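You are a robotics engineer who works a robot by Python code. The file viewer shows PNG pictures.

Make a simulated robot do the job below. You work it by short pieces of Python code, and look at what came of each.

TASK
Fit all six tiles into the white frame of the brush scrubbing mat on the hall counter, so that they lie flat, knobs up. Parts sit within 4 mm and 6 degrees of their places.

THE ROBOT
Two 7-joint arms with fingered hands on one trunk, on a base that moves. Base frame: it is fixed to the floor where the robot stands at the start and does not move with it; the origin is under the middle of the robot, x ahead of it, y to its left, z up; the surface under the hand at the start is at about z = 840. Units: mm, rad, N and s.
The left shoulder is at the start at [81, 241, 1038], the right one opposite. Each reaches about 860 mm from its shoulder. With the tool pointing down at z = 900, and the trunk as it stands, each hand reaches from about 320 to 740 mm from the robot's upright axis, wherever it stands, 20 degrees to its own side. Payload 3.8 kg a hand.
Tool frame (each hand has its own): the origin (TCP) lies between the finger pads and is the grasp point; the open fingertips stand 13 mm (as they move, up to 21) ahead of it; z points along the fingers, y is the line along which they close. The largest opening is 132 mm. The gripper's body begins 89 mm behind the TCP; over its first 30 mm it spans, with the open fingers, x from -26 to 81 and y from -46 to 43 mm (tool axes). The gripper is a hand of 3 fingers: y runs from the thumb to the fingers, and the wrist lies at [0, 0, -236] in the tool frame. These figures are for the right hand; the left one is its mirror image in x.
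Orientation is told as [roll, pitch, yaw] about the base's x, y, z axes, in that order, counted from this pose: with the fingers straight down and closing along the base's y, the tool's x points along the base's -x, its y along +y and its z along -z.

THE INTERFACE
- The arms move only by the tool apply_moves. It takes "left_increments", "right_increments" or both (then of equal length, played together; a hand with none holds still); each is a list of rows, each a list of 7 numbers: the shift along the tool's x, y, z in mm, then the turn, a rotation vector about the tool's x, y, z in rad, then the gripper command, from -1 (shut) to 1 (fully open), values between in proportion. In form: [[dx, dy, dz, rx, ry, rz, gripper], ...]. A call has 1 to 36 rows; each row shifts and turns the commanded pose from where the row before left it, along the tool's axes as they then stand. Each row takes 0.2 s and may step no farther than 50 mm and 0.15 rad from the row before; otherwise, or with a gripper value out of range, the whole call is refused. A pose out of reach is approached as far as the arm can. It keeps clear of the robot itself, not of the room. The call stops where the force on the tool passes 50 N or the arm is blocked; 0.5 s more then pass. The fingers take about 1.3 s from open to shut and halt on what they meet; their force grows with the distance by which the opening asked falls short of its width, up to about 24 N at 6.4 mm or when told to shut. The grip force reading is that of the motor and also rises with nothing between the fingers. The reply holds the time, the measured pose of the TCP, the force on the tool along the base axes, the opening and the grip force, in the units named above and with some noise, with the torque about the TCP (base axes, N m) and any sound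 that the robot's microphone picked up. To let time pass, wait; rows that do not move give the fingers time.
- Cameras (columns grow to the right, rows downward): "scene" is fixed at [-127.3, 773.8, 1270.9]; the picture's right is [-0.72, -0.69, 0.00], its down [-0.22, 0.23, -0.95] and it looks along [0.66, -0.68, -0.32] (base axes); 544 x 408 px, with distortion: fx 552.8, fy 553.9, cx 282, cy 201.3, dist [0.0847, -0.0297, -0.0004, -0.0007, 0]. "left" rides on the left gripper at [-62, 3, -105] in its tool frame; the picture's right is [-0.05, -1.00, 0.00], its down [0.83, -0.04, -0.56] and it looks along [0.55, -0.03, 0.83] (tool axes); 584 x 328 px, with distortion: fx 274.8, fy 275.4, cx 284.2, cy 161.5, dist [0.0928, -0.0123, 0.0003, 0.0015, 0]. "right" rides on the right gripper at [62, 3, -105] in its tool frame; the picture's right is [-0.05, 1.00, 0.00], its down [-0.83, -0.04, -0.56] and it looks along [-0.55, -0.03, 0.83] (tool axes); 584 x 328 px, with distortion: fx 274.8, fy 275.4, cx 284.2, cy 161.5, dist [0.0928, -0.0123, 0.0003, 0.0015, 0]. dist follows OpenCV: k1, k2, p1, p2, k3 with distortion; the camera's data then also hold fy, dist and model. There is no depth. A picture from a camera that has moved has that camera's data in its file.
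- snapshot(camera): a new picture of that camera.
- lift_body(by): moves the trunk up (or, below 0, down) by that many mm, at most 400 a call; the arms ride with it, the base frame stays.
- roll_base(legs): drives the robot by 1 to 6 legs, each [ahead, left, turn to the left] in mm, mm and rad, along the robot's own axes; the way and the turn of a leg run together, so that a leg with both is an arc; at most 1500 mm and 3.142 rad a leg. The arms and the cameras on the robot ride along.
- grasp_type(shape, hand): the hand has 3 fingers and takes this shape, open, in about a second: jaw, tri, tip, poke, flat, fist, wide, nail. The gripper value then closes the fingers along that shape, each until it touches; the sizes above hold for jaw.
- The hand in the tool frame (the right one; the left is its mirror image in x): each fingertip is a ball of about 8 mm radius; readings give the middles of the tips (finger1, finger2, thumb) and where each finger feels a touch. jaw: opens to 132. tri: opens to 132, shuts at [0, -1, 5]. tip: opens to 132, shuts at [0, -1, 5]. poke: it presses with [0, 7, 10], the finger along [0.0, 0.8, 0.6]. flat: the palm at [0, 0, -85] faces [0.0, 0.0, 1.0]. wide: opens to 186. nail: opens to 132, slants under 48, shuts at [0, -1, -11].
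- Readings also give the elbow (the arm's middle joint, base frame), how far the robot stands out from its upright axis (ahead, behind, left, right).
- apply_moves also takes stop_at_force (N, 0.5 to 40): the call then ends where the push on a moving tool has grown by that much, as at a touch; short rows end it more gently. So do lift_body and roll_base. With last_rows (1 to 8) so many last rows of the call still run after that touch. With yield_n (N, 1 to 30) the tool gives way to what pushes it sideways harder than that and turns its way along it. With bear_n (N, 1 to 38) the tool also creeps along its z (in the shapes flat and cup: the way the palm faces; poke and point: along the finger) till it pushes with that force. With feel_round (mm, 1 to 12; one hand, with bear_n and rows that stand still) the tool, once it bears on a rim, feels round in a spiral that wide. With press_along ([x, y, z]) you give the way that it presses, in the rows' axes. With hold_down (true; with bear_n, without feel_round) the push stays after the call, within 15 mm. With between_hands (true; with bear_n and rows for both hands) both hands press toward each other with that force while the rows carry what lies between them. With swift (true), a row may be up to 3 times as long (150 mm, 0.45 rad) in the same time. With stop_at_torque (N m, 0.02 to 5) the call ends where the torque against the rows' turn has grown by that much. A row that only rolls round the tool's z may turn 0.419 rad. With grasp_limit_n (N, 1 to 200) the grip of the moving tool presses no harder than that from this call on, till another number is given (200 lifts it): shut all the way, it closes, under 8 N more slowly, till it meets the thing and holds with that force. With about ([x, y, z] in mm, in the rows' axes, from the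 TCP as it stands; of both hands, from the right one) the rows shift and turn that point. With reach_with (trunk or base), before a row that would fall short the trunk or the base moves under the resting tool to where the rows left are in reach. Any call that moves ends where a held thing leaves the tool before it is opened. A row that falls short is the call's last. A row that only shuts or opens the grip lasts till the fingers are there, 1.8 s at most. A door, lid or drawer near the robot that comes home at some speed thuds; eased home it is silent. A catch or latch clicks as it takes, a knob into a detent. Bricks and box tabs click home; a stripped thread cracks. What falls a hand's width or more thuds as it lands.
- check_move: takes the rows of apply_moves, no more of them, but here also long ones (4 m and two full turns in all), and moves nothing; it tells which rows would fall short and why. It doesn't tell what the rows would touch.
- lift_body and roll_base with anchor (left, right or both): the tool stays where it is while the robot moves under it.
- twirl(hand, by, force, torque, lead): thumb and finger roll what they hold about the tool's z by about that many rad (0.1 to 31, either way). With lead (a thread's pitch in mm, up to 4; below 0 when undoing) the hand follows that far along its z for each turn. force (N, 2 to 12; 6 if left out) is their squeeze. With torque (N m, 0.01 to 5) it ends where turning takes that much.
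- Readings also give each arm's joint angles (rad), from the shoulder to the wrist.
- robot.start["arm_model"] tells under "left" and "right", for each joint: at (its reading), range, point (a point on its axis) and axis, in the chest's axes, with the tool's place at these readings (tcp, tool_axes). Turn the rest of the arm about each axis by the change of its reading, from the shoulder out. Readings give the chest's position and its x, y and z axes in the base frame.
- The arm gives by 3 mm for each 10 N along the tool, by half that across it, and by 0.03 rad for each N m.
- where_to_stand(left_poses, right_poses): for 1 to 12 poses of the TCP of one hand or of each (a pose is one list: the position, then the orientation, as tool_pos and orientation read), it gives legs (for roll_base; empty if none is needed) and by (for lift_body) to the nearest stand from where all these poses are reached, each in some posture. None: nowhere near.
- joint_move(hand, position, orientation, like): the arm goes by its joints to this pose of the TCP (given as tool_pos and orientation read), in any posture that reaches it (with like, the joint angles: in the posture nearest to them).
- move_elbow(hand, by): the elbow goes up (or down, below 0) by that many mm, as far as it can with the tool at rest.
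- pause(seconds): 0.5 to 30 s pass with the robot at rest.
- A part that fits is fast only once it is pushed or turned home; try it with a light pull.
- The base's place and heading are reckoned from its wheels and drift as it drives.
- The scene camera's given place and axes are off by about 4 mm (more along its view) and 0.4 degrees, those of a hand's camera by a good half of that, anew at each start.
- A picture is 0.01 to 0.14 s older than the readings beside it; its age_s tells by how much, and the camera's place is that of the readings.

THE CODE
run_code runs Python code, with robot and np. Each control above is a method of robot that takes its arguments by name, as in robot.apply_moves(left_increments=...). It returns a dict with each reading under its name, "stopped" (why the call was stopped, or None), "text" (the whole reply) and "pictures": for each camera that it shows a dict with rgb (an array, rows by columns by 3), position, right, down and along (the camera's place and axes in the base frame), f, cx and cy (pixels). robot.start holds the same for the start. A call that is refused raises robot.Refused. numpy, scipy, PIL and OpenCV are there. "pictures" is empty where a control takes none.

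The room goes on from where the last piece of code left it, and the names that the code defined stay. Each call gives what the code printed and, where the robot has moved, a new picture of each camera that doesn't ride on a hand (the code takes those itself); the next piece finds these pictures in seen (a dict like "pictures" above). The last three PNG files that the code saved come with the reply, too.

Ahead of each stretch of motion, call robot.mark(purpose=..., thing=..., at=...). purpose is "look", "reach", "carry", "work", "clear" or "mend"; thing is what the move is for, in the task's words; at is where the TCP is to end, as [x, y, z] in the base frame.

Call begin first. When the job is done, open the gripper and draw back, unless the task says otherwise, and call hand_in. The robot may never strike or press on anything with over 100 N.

Request:
begin()

```text
The code runs in /workdir/runs/start0.
t: 0.0
left_tool_pos: [326.6, 346.1, 1091.6]
left_orientation: [0.001, -0.001, -0.001]
left_wrist_force: [-0.1, 0.6, 0.0]
left_wrist_torque: [0.03, -0.01, -0.01]
left_width: 132.2
left_finger_force: 0.0
left_shape: jaw
left_fingertips: [[-12.2, 73.8, 4.6], [12.8, 73.7, 5.1], [-0.1, -74.6, 4.3]]
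left_joint angles: [0.869, 2.063, 0.358, 1.962, -0.827, 1.974, -0.775]
left_elbow: [123.1, 522.6, 1192.0]
right_tool_pos: [439.8, 24.0, 987.0]
right_orientation: [0.001, -0.003, 0.002]
right_wrist_force: [0.3, 0.0, 0.0]
right_wrist_torque: [0.01, 0.0, 0.02]
right_width: 132.1
right_finger_force: 0.1
right_shape: jaw
right_fingertips: [[11.4, 74.0, 4.4], [-11.7, 73.7, 4.9], [0.4, -75.2, 4.1]]
right_joint angles: [2.105, 0.574, -0.871, 1.662, 1.696, -2.011, 0.023]
right_elbow: [414.0, -244.6, 1097.3]
trunk travel left (down, up): [-350.0, 132.0]
robot x, y, heading: [0.2, -0.7, 0.002]
stands out: [496.0, 280.0, 598.0, 315.0]
chest position: [47.1, -0.3, 1049.3]
chest axes: [[0.874, 0.0, -0.4859], [0.0, 1.0, 0.0], [0.4859, 0.0, 0.874]]
at 0 s; pictures: scene
```

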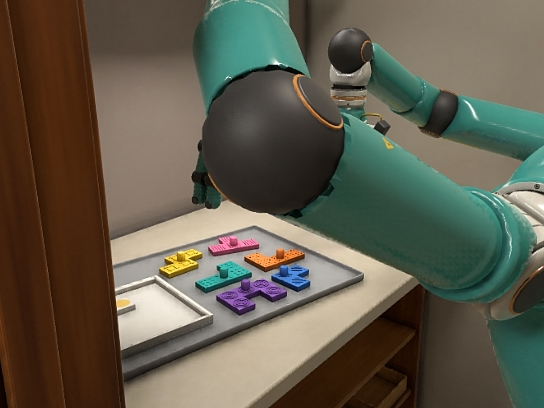

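```python
from PIL import Image
import cv2
def save(p,name,s=2):
    im=Image.fromarray(p['rgb']); im=im.resize((im.width*s,im.height*s),Image.LANCZOS); im.save(name)
P={}
for c in ['scene','left','right']:
    r=robot.snapshot(camera=c)
    p=r['pictures'][c]; P[c]=p
    print(c,{k:v for k,v in p.items() if k!='rgb'})
    save(p,c+'0.png')
print(robot.start.keys())
print(robot.start['arm_model'])
```

```text
scene {'position': array([-127.3,  773.8, 1270.9]), 'right': array([-0.7209, -0.693 ,  0.    ]), 'down': array([-0.2184,  0.2271, -0.9491]), 'along': array([ 0.6578, -0.6842, -0.3151]), 'f': 552.8, 'cx': 282.0, 'cy': 201.3, 'fy': 553.9, 'dist': array([ 0.0847, -0.0297, -0.0004, -0.0007,  0.    ]), 'model': 'radial', 'age_s': 0.052}
left {'position': array([ 389. ,  350.1, 1196.4]), 'right': array([ 0.0532, -0.9986, -0.    ]), 'down': array([-0.8313, -0.0443,  0.554 ]), 'along': array([-0.5533, -0.0295, -0.8325]), 'f': 274.8, 'cx': 284.2, 'cy': 161.5, 'fy': 275.4, 'dist': array([ 0.0928, -0.0123,  0.0003,  0.0015,  0.    ]), 'model': 'radial', 'age_s': 0.03}
right {'position': array([ 377.3,   27.5, 1091.6]), 'right': array([ 0.0526,  0.9986, -0.001 ]), 'down': array([ 0.8287, -0.0432,  0.5582]), 'along': array([ 0.5573, -0.0301, -0.8298]), 'f': 274.8, 'cx': 284.2, 'cy': 161.5, 'fy': 275.4, 'dist': array([ 0.0928, -0.0123,  0.0003,  0.0015,  0.    ]), 'model': 'radial', 'age_s': 0.023}
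dict_keys(['stopped', 'text', 't', 'left_tool_pos', 'left_orientation', 'left_wrist_force', 'left_wrist_torque', 'left_width', 'left_finger_force', 'left_shape', 'left_fingertips', 'left_joint angles', 'left_elbow', 'right_tool_pos', 'right_orientation', 'right_wrist_force', 'right_wrist_torque', 'right_width', 'right_finger_force', 'right_shape', 'right_fingertips', 'right_joint angles', 'right_elbow', 'trunk travel left (down, up)', 'robot x, y, heading', 'stands out', 'chest position', 'chest axes', 'pictures', 'arm_model'])
{'left': {'at': [0.8697, 2.06228, 0.35709, 1.96105, -0.82711, 1.97344, -0.77405], 'range': [[-1.15192, 2.96706], [-0.40143, 2.56563], [-2.56563, 2.56563], [0.03491, 2.51327], [-2.86234, 2.86234], [-2.00713, 2.00713], [-3.00197, 3.00197]], 'point': [[20.0, 173.9, 0.0], [35.6, 240.8, 6.9], [21.5, 328.0, 46.3], [-1.2, 521.4, 164.2], [34.1, 479.6, 247.5], [109.3, 346.4, 380.1], [136.0, 346.4, 332.0]], 'axis': [[0.0, -0.9553, -0.2955], [0.6451, -0.2258, 0.73], [0.1454, -0.9016, -0.4074], [0.9284, 0.2667, -0.2589], [-0.3717, 0.658, -0.6549], [0.6253, 0.6989, 0.3472], [-0.4857, 0.0003, 0.8742]], 'slides': [False, False, False, False, False, False, False], 'tcp': [224.1, 346.3, 173.5], 'tool_axes': [[-0.8742, 0.0003, -0.4857], [0.0004, 1.0, -0.0001], [0.4857, -0.0003, -0.8742]]}, 'right': {'at': [2.10452, 0.57421, -0.87022, 1.66225, 1.69646, -2.0101, 0.02234], 'range': [[-1.15192, 2.96706], [-0.40143, 2.56563], [-2.56563, 2.56563], [0.03491, 2.51327], [-2.86234, 2.86234], [-2.00713, 2.00713], [-3.00197, 3.00197]], 'point': [[20.0, -173.9, 0.0], [37.6, -233.8, 29.4], [117.7, -244.8, 82.4], [300.3, -244.0, 218.3], [302.9, -158.7, 270.0], [257.4, 24.4, 343.1], [284.2, 24.4, 295.1]], 'axis': [[0.0, -0.9553, 0.2955], [0.5088, -0.2544, -0.8225], [0.8288, -0.1139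, 0.5479], [-0.5392, -0.4246, 0.7273], [-0.2249, 0.9048, 0.3615], [0.8728, 0.0221, 0.4876], [0.4877, 0.0, -0.873]], 'slides': [False, False, False, False, False, False, False], 'tcp': [372.7, 24.4, 136.8], 'tool_axes': [[-0.873, 0.0002, -0.4877], [0.0002, 1.0, 0.0001], [0.4877, 0.0, -0.873]]}}
at 0 s; pictures: scene0.png, left0.png, right0.png
```

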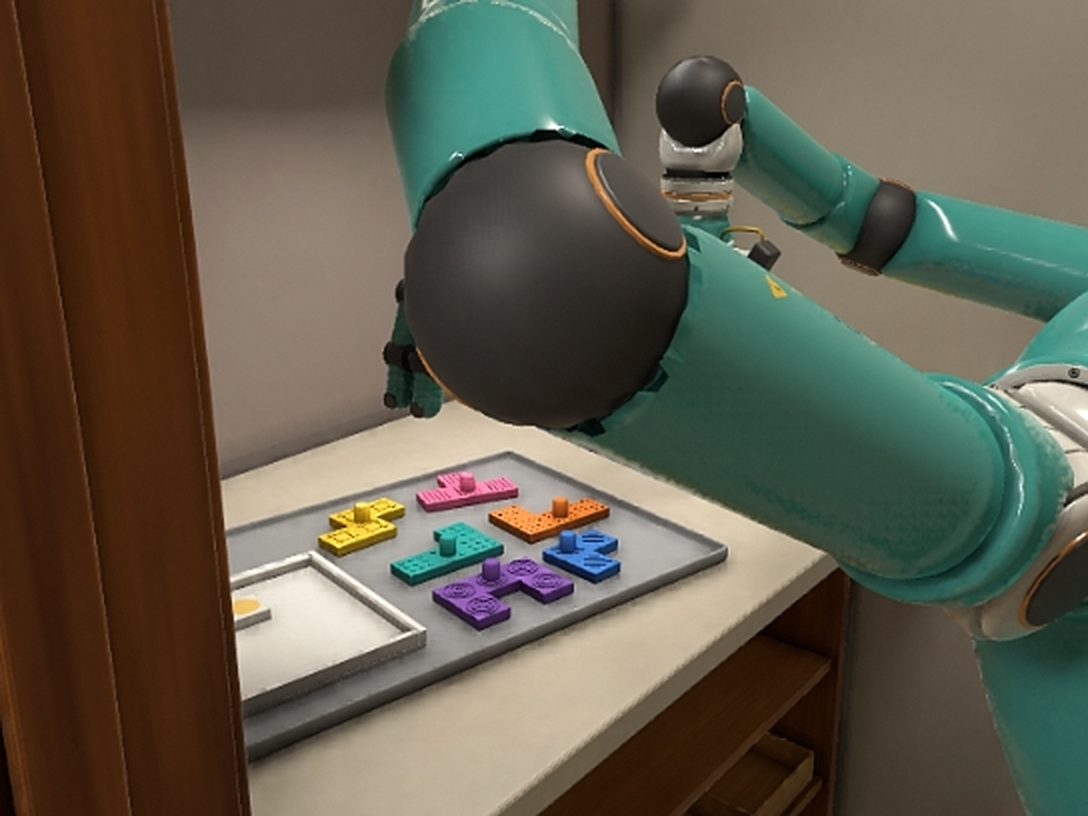

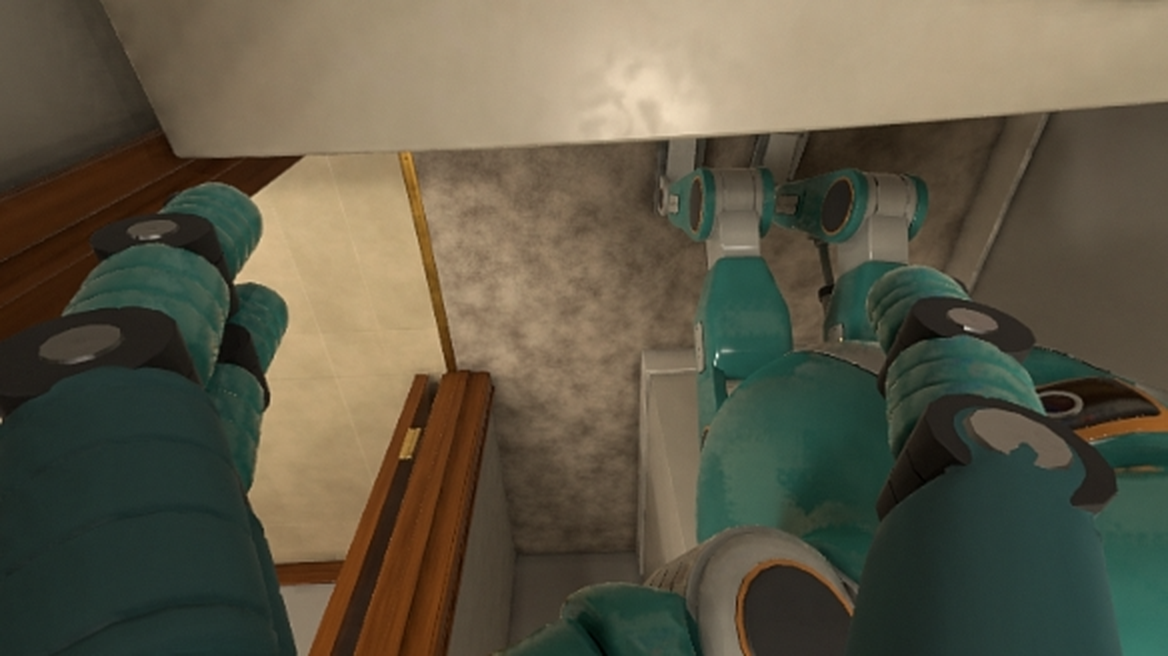

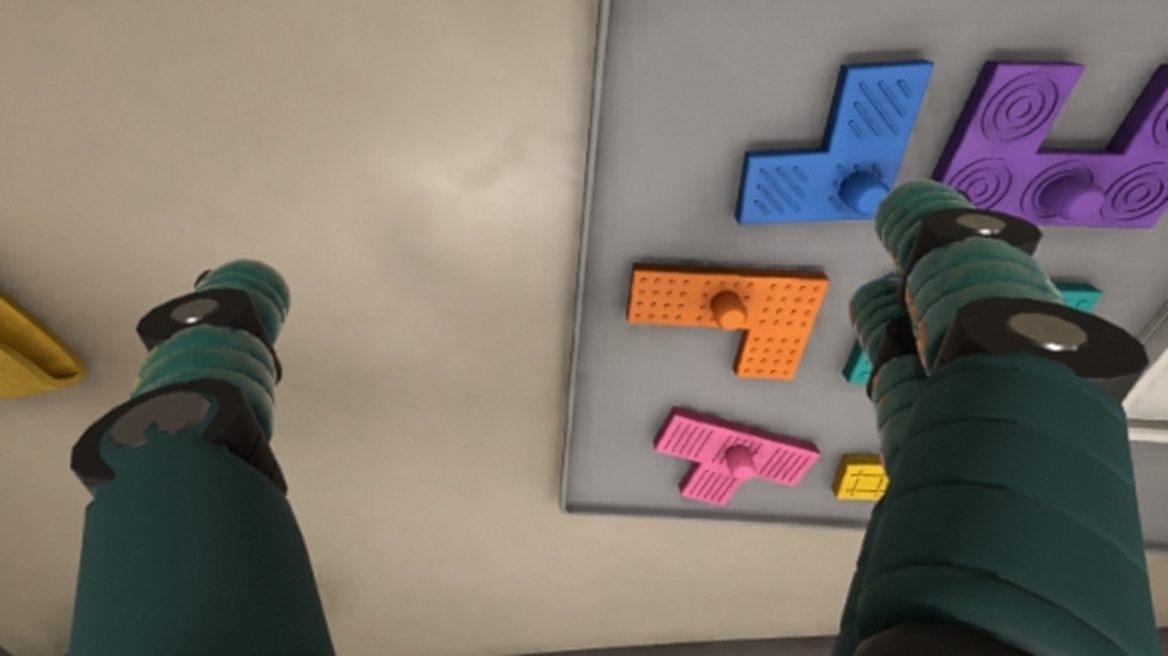

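```python
from scipy.spatial.transform import Rotation as Rot
from PIL import ImageDraw
def Kd(p): return np.array([[p['f'],0,p['cx']],[0,p['fy'],p['cy']],[0,0,1.]]),np.array(p['dist'],float)
def Rc(p): return np.array([p['right'],p['down'],p['along']],float)
def proj(p,X):
    X=np.asarray(X,float); sh=X.shape[:-1]
    c=(X.reshape(-1,3)-p['position'])@Rc(p).T
    x=c[:,0]/c[:,2]; y=c[:,1]/c[:,2]; k1,k2,p1,p2,k3=p['dist']
    r2=x*x+y*y; d=1+k1*r2+k2*r2**2+k3*r2**3
    u=p['f']*(x*d+2*p1*x*y+p2*(r2+2*x*x))+p['cx']; v=p['fy']*(y*d+p1*(r2+2*y*y)+2*p2*x*y)+p['cy']
    bad=(c[:,2]<=0)|(r2>3)
    u[bad]=-1e4; v[bad]=-1e4
    return np.stack([u,v],-1).reshape(sh+(2,))
def ray(p,uv):
    K,d=Kd(p); uv=np.asarray(uv,float).reshape(-1,1,2)
    n=cv2.undistortPointsIter(uv,K,d,None,None,(3,50,1e-9)).reshape(-1,2)
    D=np.c_[n,np.ones(len(n))]@Rc(p)
    return D/np.linalg.norm(D,axis=1,keepdims=True)
def onz(p,uv,z):
    D=ray(p,uv); t=(z-p['position'][2])/D[:,2]
    return p['position']+D*t[:,None]
def tri(obs):
    A=np.zeros((3,3));b=np.zeros(3)
    for p,uv in obs:
        d=ray(p,uv)[0];M=np.eye(3)-np.outer(d,d);A+=M;b+=M@p['position']
    X=np.linalg.solve(A,b)
    return X,[np.round(proj(p,X)-uv,1) for p,uv in obs]
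def ortho(p,z,x0,x1,y0,y1,s=2,grid=50,name=None):
    # picture: up = +x, left = +y
    xs=x1-(np.arange(int((x1-x0)*s))+.5)/s; ys=y1-(np.arange(int((y1-y0)*s))+.5)/s
    X,Y=np.meshgrid(xs,ys,indexing='ij')
    uv=proj(p,np.stack([X,Y,np.full_like(X,z)],-1)).astype(np.float32)
    o=cv2.remap(p['rgb'],uv[...,0],uv[...,1],cv2.INTER_CUBIC)
    im=Image.fromarray(o)
    if grid:
        dr=ImageDraw.Draw(im,'RGBA')
        for x in np.arange(np.ceil(x0/grid)*grid,x1,grid):
            dr.line([(0,(x1-x)*s),(im.width,(x1-x)*s)],fill=(255,255,255,70)); dr.text((2,(x1-x)*s),str(int(x)),fill=(255,0,0,255))
        for y in np.arange(np.ceil(y0/grid)*grid,y1,grid):
            dr.line([((y1-y)*s,0),((y1-y)*s,im.height)],fill=(255,255,255,70)); dr.text(((y1-y)*s+2,2),str(int(y)),fill=(255,0,0,255))
    if name: im.save(name)
    return im
ortho(P['scene'],850,300,750,-50,550,name='os.png')
ortho(P['right'],850,300,750,-50,550,name='or.png')
im=Image.fromarray(P['scene']['rgb']).crop((100,200,380,390)).resize((1400,950),Image.LANCZOS); im.save('sc.png')
```

```text
at 0 s; pictures: os.png, or.png, sc.png
```

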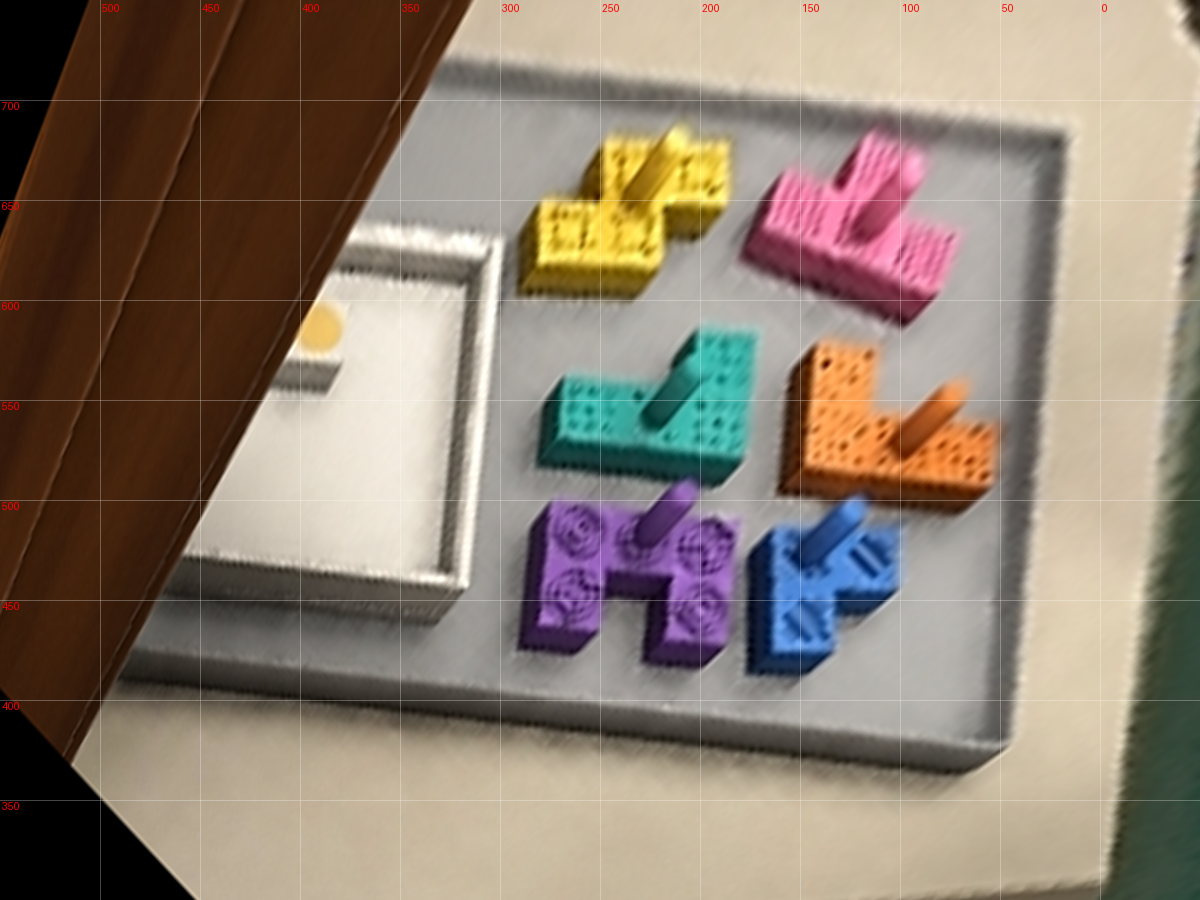

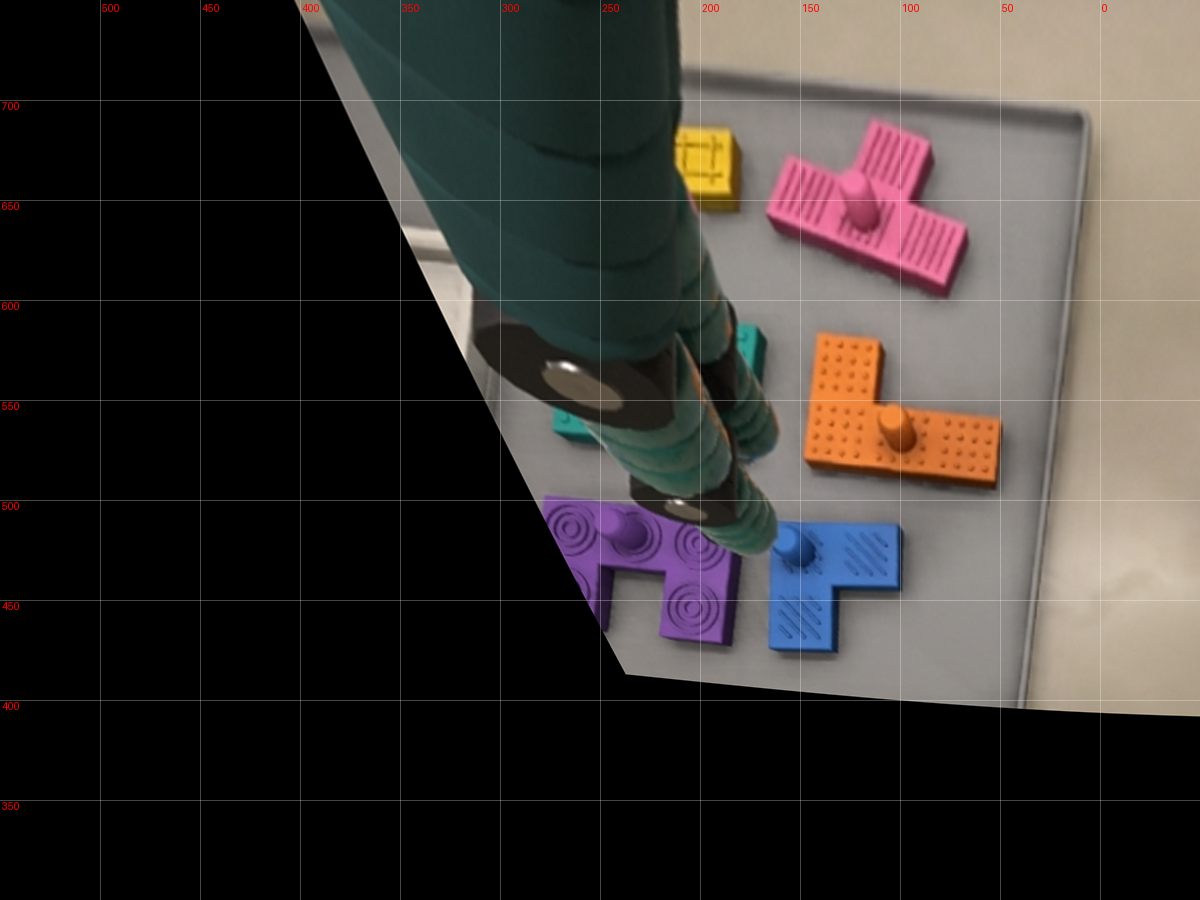

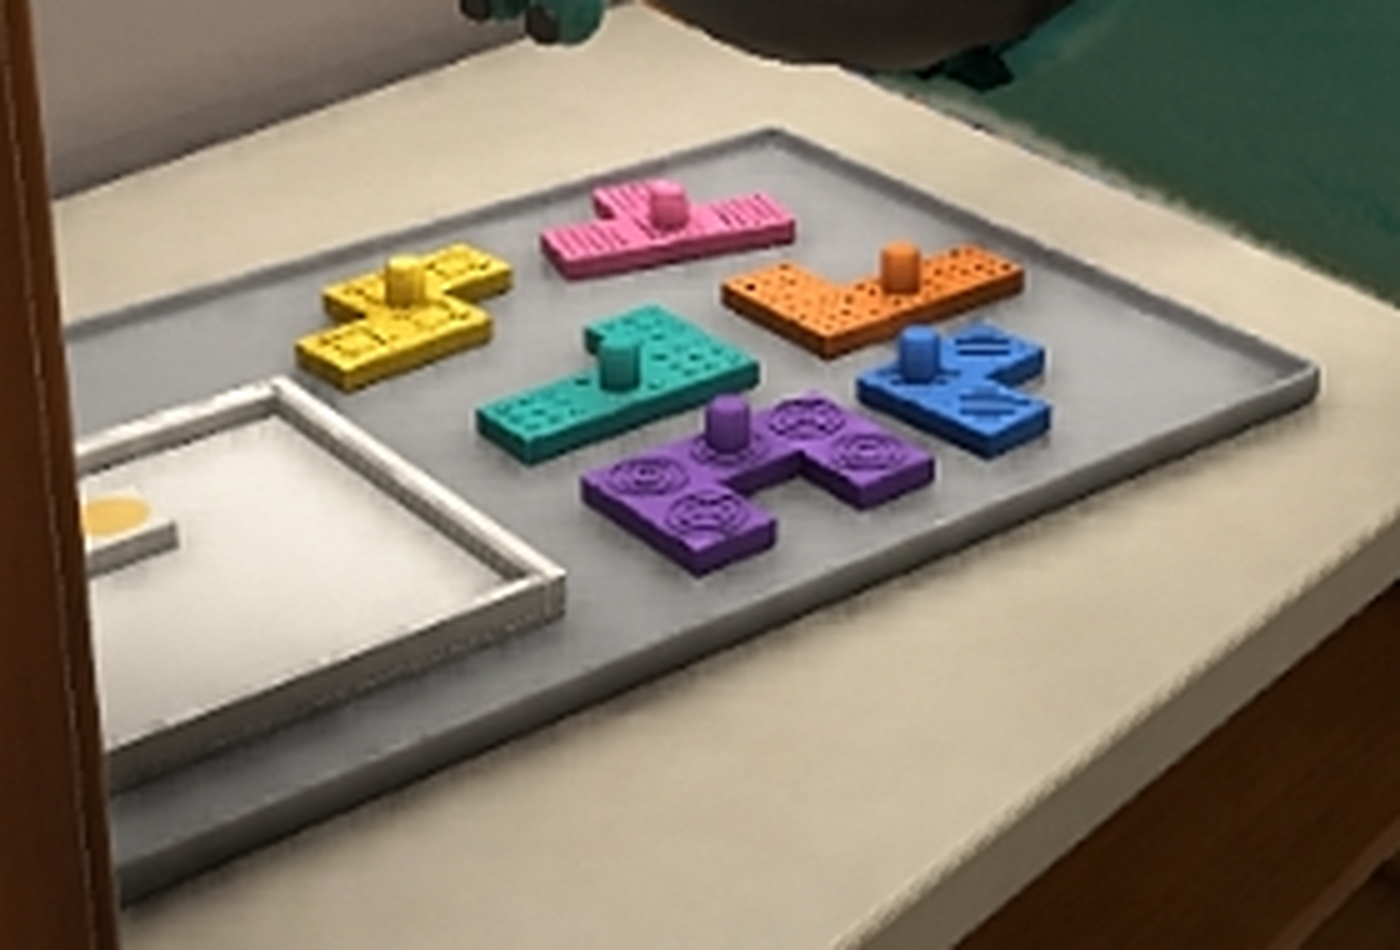

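```python
L=P['left'];S=P['scene'];Rr=P['right']
print('threshold',onz(L,[[202,77],[225,185]],0))
print('rear jamb',onz(L,[[245,186],[222,186],[210,187]],0))
print('counter',onz(L,[[89,78],[583,51],[50,0],[80,65]],840))
for z in (0,400,800,1000):
    print(z,onz(L,[[150,78],[0,95],[125,97],[0,165]],z).round(0).tolist())
# jamb edge in the scene
for uv in ([87,0],[106,200],[125,407]):
    d=ray(S,uv)[0]; print(uv,[ (S['position']+d*(y-S['position'][1])/d[1]).round(0).tolist() for y in (560,600,640)])
save(L,'l.png',2)
im=Image.fromarray(Rr['rgb']).crop((300,15,584,270)).resize((284*5,255*5),Image.LANCZOS); im.save('rc.png')
```

```text
threshold [[   8.92649359  683.20887384    0.        ]
 [-578.75504455  625.83378058    0.        ]]
rear jamb [[-580.32776943  516.18599617    0.        ]
 [-586.61192188  642.71985949    0.        ]
 [-596.86361213  708.92492494    0.        ]]
counter [[264.08285593 587.97869532 840.        ]
 [322.08679408   3.98930814 840.        ]
 [344.70501338 597.8064021  840.        ]
 [279.21213501 592.80342613 840.        ]]
0 [[-11.0, 902.0, 0.0], [-133.0, 1527.0, 0.0], [-103.0, 1027.0, 0.0], [-501.0, 1703.0, 0.0]]
400 [[123.0, 717.0, 400.0], [41.0, 1134.0, 400.0], [61.0, 801.0, 400.0], [-203.0, 1250.0, 400.0]]
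800 [[257.0, 533.0, 800.0], [216.0, 740.0, 800.0], [226.0, 574.0, 800.0], [94.0, 798.0, 800.0]]
1000 [[323.0, 441.0, 1000.0], [303.0, 543.0, 1000.0], [308.0, 461.0, 1000.0], [243.0, 572.0, 1000.0]]
[87, 0] [[273.0, 560.0, 1280.0], [198.0, 600.0, 1279.0], [123.0, 640.0, 1277.0]]
[106, 200] [[279.0, 560.0, 1127.0], [203.0, 600.0, 1154.0], [127.0, 640.0, 1181.0]]
[125, 407] [[281.0, 560.0, 924.0], [205.0, 600.0, 989.0], [128.0, 640.0, 1054.0]]
at 0 s; pictures: l.png, rc.png
```

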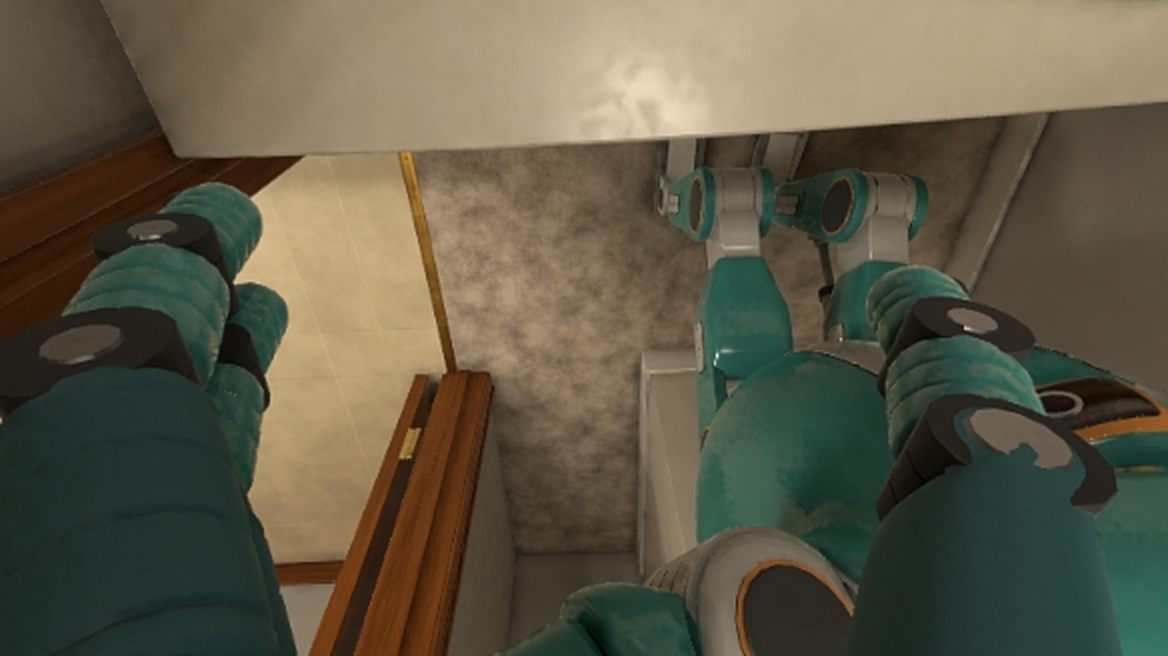

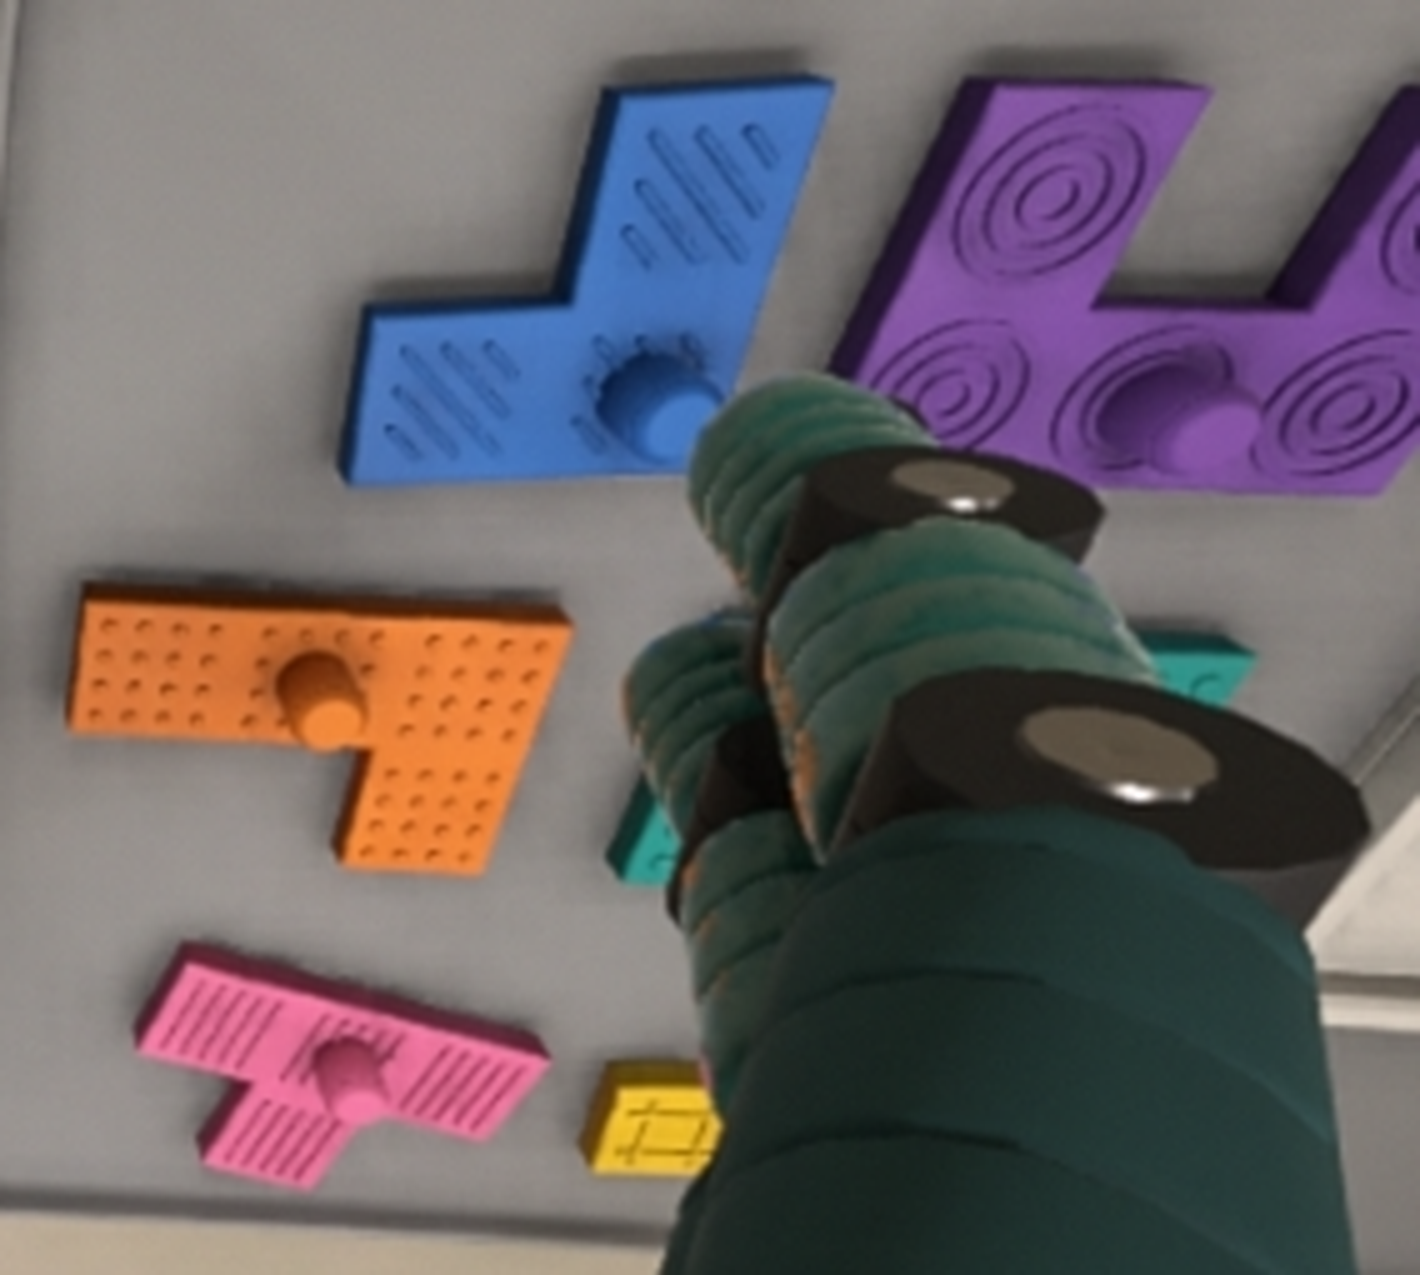

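```python
def rc(u,v): return np.array([300+(u+.5)/5-.5,15+(v+.5)/5-.5])
def sc(u,v): return np.array([100+(u+.5)/5-.5,200+(v+.5)/5-.5])
pairs={'blue knob top':((672,424),(920,333)),'orange knob top':((331,722),(900,249)),'pink knob top':((357,1100),(668,189)),'purple knob top':((1212,428),(728,405)),
'blue c1':((833,80),(992,435)),'blue c2':((618,98),(1050,408)),'blue c3':((372,318),(1045,348)),'orange c1':((573,625),(828,337)),'orange c2':((88,598),(1025,265)),'orange c3':((483,873),(722,287)),
'pink c1':((548,1058),(568,262)),'pink c2':((194,962),(796,218)),'pink c3':((487,1140),(541,236)),'purple c1':((1213,88),(863,488)),'purple c2':((995,84),(935,460))}
for k,(a,b) in pairs.items():
    X,e=tri([(Rr,rc(*a)),(S,sc(*b))]); print(k,X.round(1),e)
print('right wall',onz(L,[[502,60],[478,135]],0))
print('back wall',onz(Rr,[[260,327],[415,318]],840))
for z in (850,855):
  print('frame top',z,onz(S,[sc(566,573),sc(275,377),sc(105,755),sc(178,520),sc(150,483)],z).round(1).tolist())
AM=robot.start['arm_model']
def fk(side,q,st):
    m=AM[side]; T=np.eye(4); pts=[]
    for i in range(7):
        a=np.array(m['axis'][i]);a=a/np.linalg.norm(a);p=np.array(m['point'][i])
        pts.append(T[:3,:3]@p+T[:3,3])
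        R=Rot.from_rotvec(a*(q[i]-m['at'][i])).as_matrix();Ti=np.eye(4);Ti[:3,:3]=R;Ti[:3,3]=p-R@p
        T=T@Ti
    C=np.array(st['chest axes']).T;c=np.array(st['chest position'])
    pos=C@(T[:3,:3]@m['tcp']+T[:3,3])+c; R=C@T[:3,:3]@np.array(m['tool_axes']).T
    return pos,R,np.array([C@p+c for p in pts])
st=robot.start
print(fk('left',st['left_joint angles'],st))
r=robot.check_move(left_increments=[[-200,-100,100,0,0,0,1],[0,0,0,0,0,1.57,1],[0,0,110,0,0,0,1]])
print(r)
```

```text
blue knob top [472.2 147.1 866.2] [array([-0.3, -0.8]), array([-0.3, -0.2])]
orange knob top [529.2  98.5 865.5] [array([-0.4, -1. ]), array([-0.4, -0.4])]
pink knob top [638.1 116.2 864.2] [array([-0.3, -1. ]), array([-0.4, -0.5])]
purple knob top [479.1 229.9 866.4] [array([-0.4, -0.8]), array([-0.3, -0.3])]
blue c1 [424.2 163.8 850.9] [array([-0.7, -1.6]), array([-0.7, -0.4])]
blue c2 [424.7 133.6 849.3] [array([-0.4, -1. ]), array([-0.5, -0.2])]
blue c3 [456.  100.5 850. ] [array([-0.4, -1. ]), array([-0.5, -0.2])]
orange c1 [518.5 146.9 850.2] [array([-0.7, -1.4]), array([-0.7, -0.6])]
orange c2 [507.6  52.7 850.9] [array([-0.3, -0.6]), array([-0.3, -0.2])]
orange c3 [581.5 140.8 848.7] [array([-0.8, -1.8]), array([-0.8, -0.9])]
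pink c1 [640.7 165.5 848.9] [array([-0.7, -1.7]), array([-0.6, -0.9])]
pink c2 [605.6  78.7 850.1] [array([-0.4, -1.1]), array([-0.5, -0.5])]
pink c3 [669.6 155.7 848.7] [array([-0.8, -2.1]), array([-0.8, -1.1])]
purple c1 [430.2 218.3 850.7] [array([-1., -2.]), array([-0.9, -0.6])]
purple c2 [427.1 188.  849.9] [array([-0.7, -1.7]), array([-0.7, -0.4])]
right wall [[ 127.40590392 -536.93497577    0.        ]
 [-207.37136859 -597.97518497    0.        ]]
back wall [[894.01884594 -42.88648312 840.        ]
 [869.97765171 218.74548351 840.        ]]
frame top 850 [[455.8, 316.3, 850.0], [631.1, 300.6, 850.0], [471.2, 459.5, 850.0], [567.9, 377.6, 850.0], [595.2, 370.6, 850.0]]
frame top 855 [[448.9, 321.7, 855.0], [622.1, 306.2, 855.0], [464.1, 463.3, 855.0], [559.6, 382.3, 855.0], [586.6, 375.4, 855.0]]
(array([ 326.98629299,  345.98636983, 1092.02991635]), array([[-1.00005046e+00,  1.91189721e-03, -6.74802305e-04],
       [ 1.90999105e-03,  9.99997283e-01,  1.37929202e-03],
       [ 6.77525942e-04,  1.39619125e-03, -1.00005133e+00]]), array([[  64.58      ,  173.6       , 1039.582     ],
       [  81.55397685,  240.50322604, 1038.02792893],
       [  88.35983621,  327.67456615, 1079.37769923],
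       [ 125.76683384,  520.99590515, 1193.5988554 ],
       [ 197.06528216,  479.07682016, 1249.19863645],
       [ 327.13329753,  345.68953051, 1328.37943105],
       [ 327.07515917,  345.7819223 , 1273.36659758]]))
{'stopped': None, 'text': 'every row is in reach\nleft fingertips at the last pose, as now bent (base frame): [[601.0, 234.0, 877.0], [601.0, 258.0, 877.0], [452.0, 246.0, 878.0]]', 'every row is in reach': '', 'left fingertips at the last pose, as now bent (base frame)': [[601.0, 234.0, 877.0], [601.0, 258.0, 877.0], [452.0, 246.0, 878.0]], 'pictures': {}}
at 0 s; pictures: scene
```

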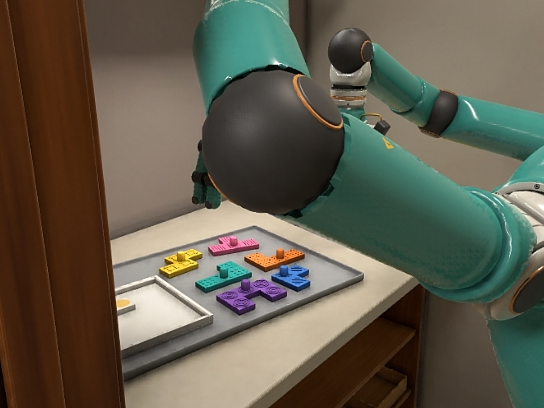

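```python
shapes={'yellow':[(0,1),(0,2),(1,0),(1,1)],'pink':[(0,0),(0,1),(0,2),(1,1)],'teal':[(0,0),(0,1),(0,2),(1,0)],'orange':[(0,0),(0,1),(0,2),(1,2)],'purple':[(1,0),(1,1),(1,2),(0,0),(0,2)],'blue':[(1,0),(1,1),(0,1)]}
def rotc(c,k):
    for _ in range(k%4): c=[(-b,a) for a,b in c]
    return c
def solve(free):
    pl={}
    for n,c in shapes.items():
        seen_=set();pl[n]=[]
        for k in (0,1,-1,2):
            r=rotc(c,k)
            for di in range(-4,10):
                for dj in range(-4,10):
                    s=frozenset((a+di,b+dj) for a,b in r)
                    if s<=free and s not in seen_: seen_.add(s);pl[n].append((k,di,dj,s))
    out=[]
    def rec(fr,left,cur):
        if not left: out.append(dict(cur));return
        m=min(fr)
        for n in left:
            for p in pl[n]:
                if m in p[3] and p[3]<=fr: rec(fr-p[3],[x for x in left if x!=n],cur+[(n,p)])
    rec(free,list(shapes),[])
    return out
free=frozenset((i,j) for i in range(5) for j in range(5))-{(3,2)}
sols=solve(free)
def show(s):
    g=[['#']*5 for _ in range(5)]
    for n,p in s.items():
        for a,b in p[3]: g[4-a][4-b]={'yellow':'Y','pink':'K','teal':'T','orange':'O','purple':'U','blue':'B'}[n]
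    print('\n'.join(' '.join(r) for r in g),{n:p[:3] for n,p in s.items()});print()
for s in sols: show(s)
from scipy.optimize import least_squares
R0=np.diag([-1.,1,-1])
def Rtool(rpy): return Rot.from_euler('xyz',rpy).as_matrix()@R0
def ik(side,pos,R,q0,st,elz=None,w=0.3):
    lo,hi=np.array(AM[side]['range']).T
    def f(q):
        p,Rq,pts=fk(side,q,st)
        e=[p-pos,Rot.from_matrix(Rq@R.T).as_rotvec()*300,(q-q0)*w]
        if elz is not None: e.append([(pts[3][2]-elz)*.05])
        return np.concatenate(e)
    s=least_squares(f,np.clip(q0,lo+1e-3,hi-1e-3),bounds=(lo,hi))
    p,Rq,pts=fk(side,s.x,st)
    return s.x,np.linalg.norm(p-pos),pts[3]
q0=np.array(st['left_joint angles'])
for pos in ([545,220,960],[480,470,870],[610,450,870],[480,340,870],[638,116,865],[472,147,865]):
    for elz in (None,1000,1100):
        q,e,el=ik('left',np.array(pos),Rtool([0,0,0]),q0,st,elz); print(pos,elz,q.round(2),round(e,1),el.round())
```

```text
T T T B B
T U # U B
K U U U O
K K Y Y O
K Y Y O O {'orange': (1, 2, 0), 'yellow': (0, 0, 1), 'pink': (-1, 0, 4), 'purple': (2, 3, 3), 'blue': (-1, 3, 1), 'teal': (2, 4, 4)}

[545, 220, 960] None [-0.79  2.57  1.57  1.45 -1.22  1.62 -0.8 ] 6.0 [ 305.  412. 1166.]
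[545, 220, 960] 1000 [-0.83  2.57  1.63  1.45 -1.24  1.64 -0.8 ] 6.1 [ 306.  413. 1160.]
[545, 220, 960] 1100 [-0.81  2.57  1.59  1.45 -1.23  1.63 -0.8 ] 6.0 [ 305.  412. 1164.]
[480, 470, 870] None [ 0.96  1.58 -0.21  1.65 -1.56  1.78 -1.22] 0.0 [ 197.  543. 1044.]
[480, 470, 870] 1000 [ 0.92  1.43 -0.01  1.65 -1.7   1.95 -1.23] 0.0 [ 208.  536. 1000.]
[480, 470, 870] 1100 [ 1.28  1.75 -0.71  1.67 -1.39  1.58 -1.24] 0.0 [ 189.  541. 1099.]
[610, 450, 870] None [ 1.56  1.21 -0.57  1.07 -1.87  1.88 -1.43] 0.0 [ 322.  463. 1025.]
[610, 450, 870] 1000 [ 1.49  1.11 -0.33  1.07 -2.07  1.98 -1.48] 0.0 [ 330.  451. 1000.]
[610, 450, 870] 1100 [ 1.93  1.36 -1.37  1.09 -1.41  1.58 -1.41] 0.0 [ 312.  470. 1099.]
[480, 340, 870] None [ 1.21  1.36 -0.35  1.89 -1.61  1.92 -0.81] 0.0 [ 257.  512. 1006.]
[480, 340, 870] 1000 [ 1.2   1.34 -0.32  1.89 -1.62  1.94 -0.81] 0.0 [ 258.  511. 1000.]
[480, 340, 870] 1100 [ 1.69  1.61 -1.05  1.92 -1.41  1.58 -0.83] 0.0 [ 241.  519. 1099.]
[638, 116, 865] None [-0.97  2.57  1.57  1.58 -1.35  1.22 -0.72] 93.6 [ 312.  420. 1130.]
[638, 116, 865] 1000 [-0.97  2.57  1.57  1.58 -1.35  1.23 -0.72] 93.6 [ 312.  420. 1130.]
[638, 116, 865] 1100 [-0.97  2.57  1.57  1.58 -1.35  1.22 -0.72] 93.6 [ 312.  420. 1130.]
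[472, 147, 865] None [-0.92  2.57  1.57  1.86 -1.33  1.39 -0.44] 11.5 [ 311.  418. 1140.]
[472, 147, 865] 1000 [-0.94  2.57  1.6   1.86 -1.34  1.4  -0.44] 11.5 [ 311.  419. 1137.]
[472, 147, 865] 1100 [-0.93  2.57  1.58  1.86 -1.33  1.39 -0.44] 11.5 [ 311.  418. 1139.]
at 0 s; pictures: none, as the robot has not moved
```

```python
def R2(a): return np.array([[np.cos(a),-np.sin(a)],[np.sin(a),np.cos(a)]])
fa=np.radians(-5.6); f0=np.array([458.8,325.4])
kcell={'teal':(4,3),'purple':(2,2),'blue':(4,0),'orange':(1,0),'pink':(1,4),'yellow':(.5,2)}
picks={'teal':(545,220),'purple':(479,230),'blue':(472,147),'orange':(529,98),'pink':(638,116),'yellow':(652,230)}
qs=np.array([1.3,1.4,-.5,1.6,-1.6,1.8,-1.])
for sh in ([0,0],[0,-60],[0,-80]):
    s2=dict(st); s2['chest position']=np.array(st['chest position'])+[sh[0],sh[1],0]
    print('shift',sh)
    for n,c in kcell.items():
        xy=f0+R2(fa)@((np.array(c)+.5)*32)
        o=[]
        for elz in (1030,1100,1190):
            q,e,el=ik('left',np.r_[xy,880],Rtool([0,0,0]),qs,s2,elz,w=.1); o.append(el.round().tolist())
        q2,e2,el2=ik('left',np.r_[picks[n],880],Rtool([0,0,0]),qs,s2,1080,w=.1)
        print(n,xy.round(),o,q.round(2),round(e,1),'| pick',q2.round(2),round(e2,1))
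print(robot.where_to_stand(left_poses=[[613,423,900,0,0,1.2],[520,464,860,0,0,0],[638,116,860,0,0,0]])['text'])
```

```text
shift [0, 0]
teal [613. 423.] [[329.0, 457.0, 1030.0], [317.0, 464.0, 1100.0], [323.0, 421.0, 1190.0]] [ 2.51  1.23 -2.42  1.12 -0.83  1.26 -1.5 ] 0.0 | pick [ 1.88  1.21 -1.12  1.69 -1.48  1.68 -0.64] 0.0
purple [546. 397.] [[279.0, 500.0, 1030.0], [267.0, 504.0, 1100.0], [267.0, 474.0, 1190.0]] [ 2.58  1.48 -2.26  1.54 -1.11  1.28 -1.21] 0.0 | pick [ 1.79  1.35 -1.02  1.98 -1.44  1.68 -0.51] 0.0
blue [604. 327.] [[341.0, 442.0, 1030.0], [331.0, 450.0, 1100.0], [328.0, 416.0, 1190.0]] [ 2.49  1.22 -2.19  1.34 -1.01  1.27 -1.18] 0.0 | pick [ 1.91  1.14 -1.11  1.97 -1.45  1.68 -0.3 ] 0.0
orange [508. 337.] [[275.0, 503.0, 1030.0], [263.0, 507.0, 1100.0], [257.0, 481.0, 1190.0]] [ 2.6   1.52 -2.17  1.8  -1.2   1.29 -0.96] 0.0 | pick [ 1.99  0.94 -1.17  1.67 -1.49  1.69 -0.38] 0.0
pink [521. 464.] [[241.0, 524.0, 1030.0], [228.0, 525.0, 1100.0], [232.0, 495.0, 1190.0]] [ 2.72  1.59 -2.46  1.51 -1.11  1.28 -1.37] 0.0 | pick [ 2.04  0.76 -1.21  1.1  -1.56  1.69 -0.78] 0.0
yellow [498. 402.] [[240.0, 524.0, 1030.0], [227.0, 526.0, 1100.0], [225.0, 499.0, 1190.0]] [ 2.74  1.61 -2.38  1.74 -1.19  1.28 -1.13] 0.0 | pick [ 1.98  0.96 -1.19  1.09 -1.55  1.69 -0.99] 0.0
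shift [0, -60]
teal [613. 423.] [[328.0, 398.0, 1030.0], [315.0, 407.0, 1100.0], [328.0, 360.0, 1182.0]] [ 2.48  1.21 -2.57  0.94 -0.67  1.27 -1.72] 0.0 | pick [ 1.81  1.33 -1.07  1.68 -1.48  1.68 -0.78] 0.0
purple [546. 397.] [[265.0, 450.0, 1030.0], [253.0, 453.0, 1100.0], [257.0, 420.0, 1190.0]] [ 2.63  1.5  -2.39  1.41 -1.06  1.27 -1.4 ] 0.0 | pick [ 1.66  1.48 -0.92  1.96 -1.43  1.68 -0.67] 0.0
blue [604. 327.] [[326.0, 399.0, 1030.0], [316.0, 406.0, 1100.0], [317.0, 369.0, 1190.0]] [ 2.51  1.27 -2.29  1.25 -0.95  1.26 -1.34] 0.0 | pick [ 1.82  1.3  -1.04  2.   -1.44  1.68 -0.43] 0.0
orange [508. 337.] [[249.0, 459.0, 1030.0], [237.0, 461.0, 1100.0], [235.0, 434.0, 1190.0]] [ 2.69  1.58 -2.33  1.71 -1.18  1.28 -1.13] 0.0 | pick [ 1.93  1.09 -1.14  1.74 -1.48  1.68 -0.48] 0.0
pink [521. 464.] [[234.0, 467.0, 1030.0], [222.0, 468.0, 1100.0], [232.0, 436.0, 1188.0]] [ 2.73  1.58 -2.57  1.34 -1.03  1.28 -1.58] 0.0 | pick [ 2.    0.9  -1.2   1.17 -1.55  1.69 -0.85] 0.0
yellow [498. 402.] [[221.0, 473.0, 1030.0], [209.0, 474.0, 1100.0], [212.0, 445.0, 1190.0]] [ 2.84  1.65 -2.55  1.61 -1.16  1.28 -1.33] 0.0 | pick [ 1.95  1.05 -1.18  1.07 -1.55  1.69 -1.11] 0.0
shift [0, -80]
teal [613. 423.] [[331.0, 375.0, 1030.0], [317.0, 385.0, 1100.0], [331.0, 342.0, 1173.0]] [ 2.44  1.21 -2.57  0.85 -0.64  1.3  -1.79] 0.0 | pick [ 1.78  1.36 -1.05  1.67 -1.48  1.68 -0.83] 0.0
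purple [546. 397.] [[262.0, 432.0, 1030.0], [250.0, 434.0, 1100.0], [256.0, 401.0, 1190.0]] [ 2.63  1.5  -2.43  1.36 -1.03  1.27 -1.47] 0.0 | pick [ 1.61  1.52 -0.88  1.94 -1.43  1.68 -0.73] 0.0
blue [604. 327.] [[323.0, 383.0, 1030.0], [312.0, 390.0, 1100.0], [315.0, 351.0, 1190.0]] [ 2.51  1.27 -2.34  1.21 -0.92  1.26 -1.41] 0.0 | pick [ 1.78  1.35 -1.02  2.   -1.43  1.68 -0.48] 0.0
orange [508. 337.] [[242.0, 443.0, 1030.0], [230.0, 445.0, 1100.0], [229.0, 417.0, 1190.0]] [ 2.72  1.6  -2.39  1.67 -1.17  1.28 -1.2 ] 0.0 | pick [ 1.91  1.14 -1.13  1.75 -1.48  1.68 -0.52] 0.0
pink [521. 464.] [[235.0, 447.0, 1030.0], [222.0, 448.0, 1100.0], [234.0, 417.0, 1185.0]] [ 2.7   1.58 -2.57  1.27 -1.01  1.28 -1.65] 0.0 | pick [ 1.99  0.94 -1.2   1.18 -1.54  1.69 -0.88] 0.0
yellow [498. 402.] [[217.0, 455.0, 1030.0], [205.0, 455.0, 1100.0], [209.0, 428.0, 1187.0]] [ 2.84  1.66 -2.57  1.56 -1.15  1.29 -1.39] 0.0 | pick [ 1.94  1.08 -1.18  1.05 -1.56  1.69 -1.16] 0.0
legs: [[75.0, 0.0, 0.0]]
by: 0.0
at 0 s; pictures: scene
```

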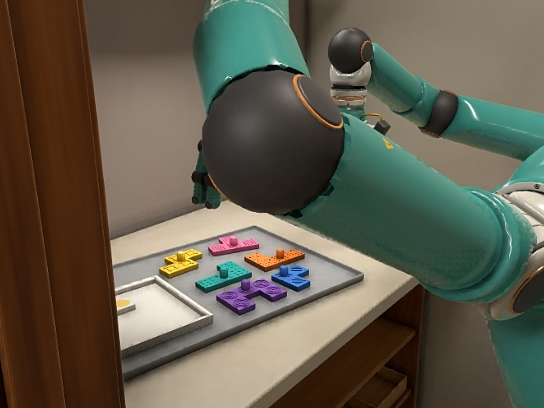

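```python
def rows_to(p0,R_0,p1,R_1,g):
    return [list(R_0.T@(np.array(p1)-p0))+list(Rot.from_matrix(R_0.T@R_1).as_rotvec())+[g]]
p0=np.array(st['left_tool_pos']);Rs=Rtool(st['left_orientation'])
for sh in ([0,0],[0,70],[-30,70]):
  for n,pp in (('tealP',[613,423,900]),('pinkP',[520,464,860]),('pinkG',[638,116,860]),('pinkG+',[638,116,910]),('yelG',[652,230,910])):
    t=np.array(pp,float)+[sh[0],sh[1],0]
    r=robot.check_move(left_increments=rows_to(p0,Rs,t,Rtool([0,0,0]),1))
    w=robot.where_to_stand(left_poses=[list(t)+[0,0,0]])['text'].replace('\n',' ')
    print(sh,n,r['text'].split('left fingertips')[0].strip(),'|',w)
```

```text
[0, 0] tealP left hand would fall short: row 1 (row 1: joint 2 at its end (1 is at the shoulder); short by 5.0 mm and 0.0 rad; another posture of the arm reaches the last pose; with reach_with the robot looks for a place from which the rows are in reach) | legs: [[75.0, 75.0, 0.0]] by: 0.0
[0, 0] pinkP every row is in reach | legs: [] by: 0.0
[0, 0] pinkG left hand would fall short: row 1 (row 1: joint 2 at its end (1 is at the shoulder); short by 172.0 mm and 0.0 rad; another posture of the arm reaches the last pose; with reach_with the robot looks for a place from which the rows are in reach) | legs: [[75.0, 0.0, 0.0]] by: 0.0
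[0, 0] pinkG+ left hand would fall short: row 1 (row 1: joint 2 at its end (1 is at the shoulder); short by 166.0 mm and 0.0 rad; another posture of the arm reaches the last pose; with reach_with the robot looks for a place from which the rows are in reach) | legs: [[75.0, -75.0, 0.0]] by: 0.0
[0, 0] yelG left hand would fall short: row 1 (row 1: joint 2 at its end (1 is at the shoulder); short by 107.0 mm and 0.0 rad; another posture of the arm reaches the last pose; with reach_with the robot looks for a place from which the rows are in reach) | legs: [[150.0, 0.0, 0.0]] by: 0.0
[0, 70] tealP left hand would fall short: row 1 (row 1: joint 2 at its end (1 is at the shoulder); short by 16.0 mm and 0.0 rad; another posture of the arm reaches the last pose; with reach_with the robot looks for a place from which the rows are in reach) | legs: [[75.0, 75.0, 0.0]] by: 0.0
[0, 70] pinkP every row is in reach | legs: [[75.0, 0.0, 0.0]] by: 0.0
[0, 70] pinkG left hand would fall short: row 1 (row 1: joint 2 at its end (1 is at the shoulder); short by 125.0 mm and 0.0 rad; another posture of the arm reaches the last pose; with reach_with the robot looks for a place from which the rows are in reach) | legs: [[75.0, 0.0, 0.0]] by: 0.0
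[0, 70] pinkG+ left hand would fall short: row 1 (row 1: joint 2 at its end (1 is at the shoulder); short by 120.0 mm and 0.0 rad; another posture of the arm reaches the last pose; with reach_with the robot looks for a place from which the rows are in reach) | legs: [[75.0, 0.0, 0.0]] by: 0.0
[0, 70] yelG left hand would fall short: row 1 (row 1: joint 2 at its end (1 is at the shoulder); short by 79.0 mm and 0.0 rad; another posture of the arm reaches the last pose; with reach_with the robot looks for a place from which the rows are in reach) | legs: [[150.0, 0.0, 0.0]] by: 0.0
[-30, 70] tealP every row is in reach | legs: [[75.0, 75.0, 0.0]] by: 0.0
[-30, 70] pinkP every row is in reach | legs: [[75.0, 0.0, 0.0]] by: 0.0
[-30, 70] pinkG left hand would fall short: row 1 (row 1: joint 2 at its end (1 is at the shoulder); short by 98.0 mm and 0.0 rad; another posture of the arm reaches the last pose; with reach_with the robot looks for a place from which the rows are in reach) | legs: [[75.0, 0.0, 0.0]] by: 0.0
[-30, 70] pinkG+ left hand would fall short: row 1 (row 1: joint 2 at its end (1 is at the shoulder); short by 94.0 mm and 0.0 rad; another posture of the arm reaches the last pose; with reach_with the robot looks for a place from which the rows are in reach) | legs: [[75.0, 0.0, 0.0]] by: 0.0
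[-30, 70] yelG left hand would fall short: row 1 (row 1: joint 2 at its end (1 is at the shoulder); short by 45.0 mm and 0.0 rad; another posture of the arm reaches the last pose; with reach_with the robot looks for a place from which the rows are in reach) | legs: [[75.0, 0.0, 0.0]] by: 0.0
at 0 s; pictures: scene
```

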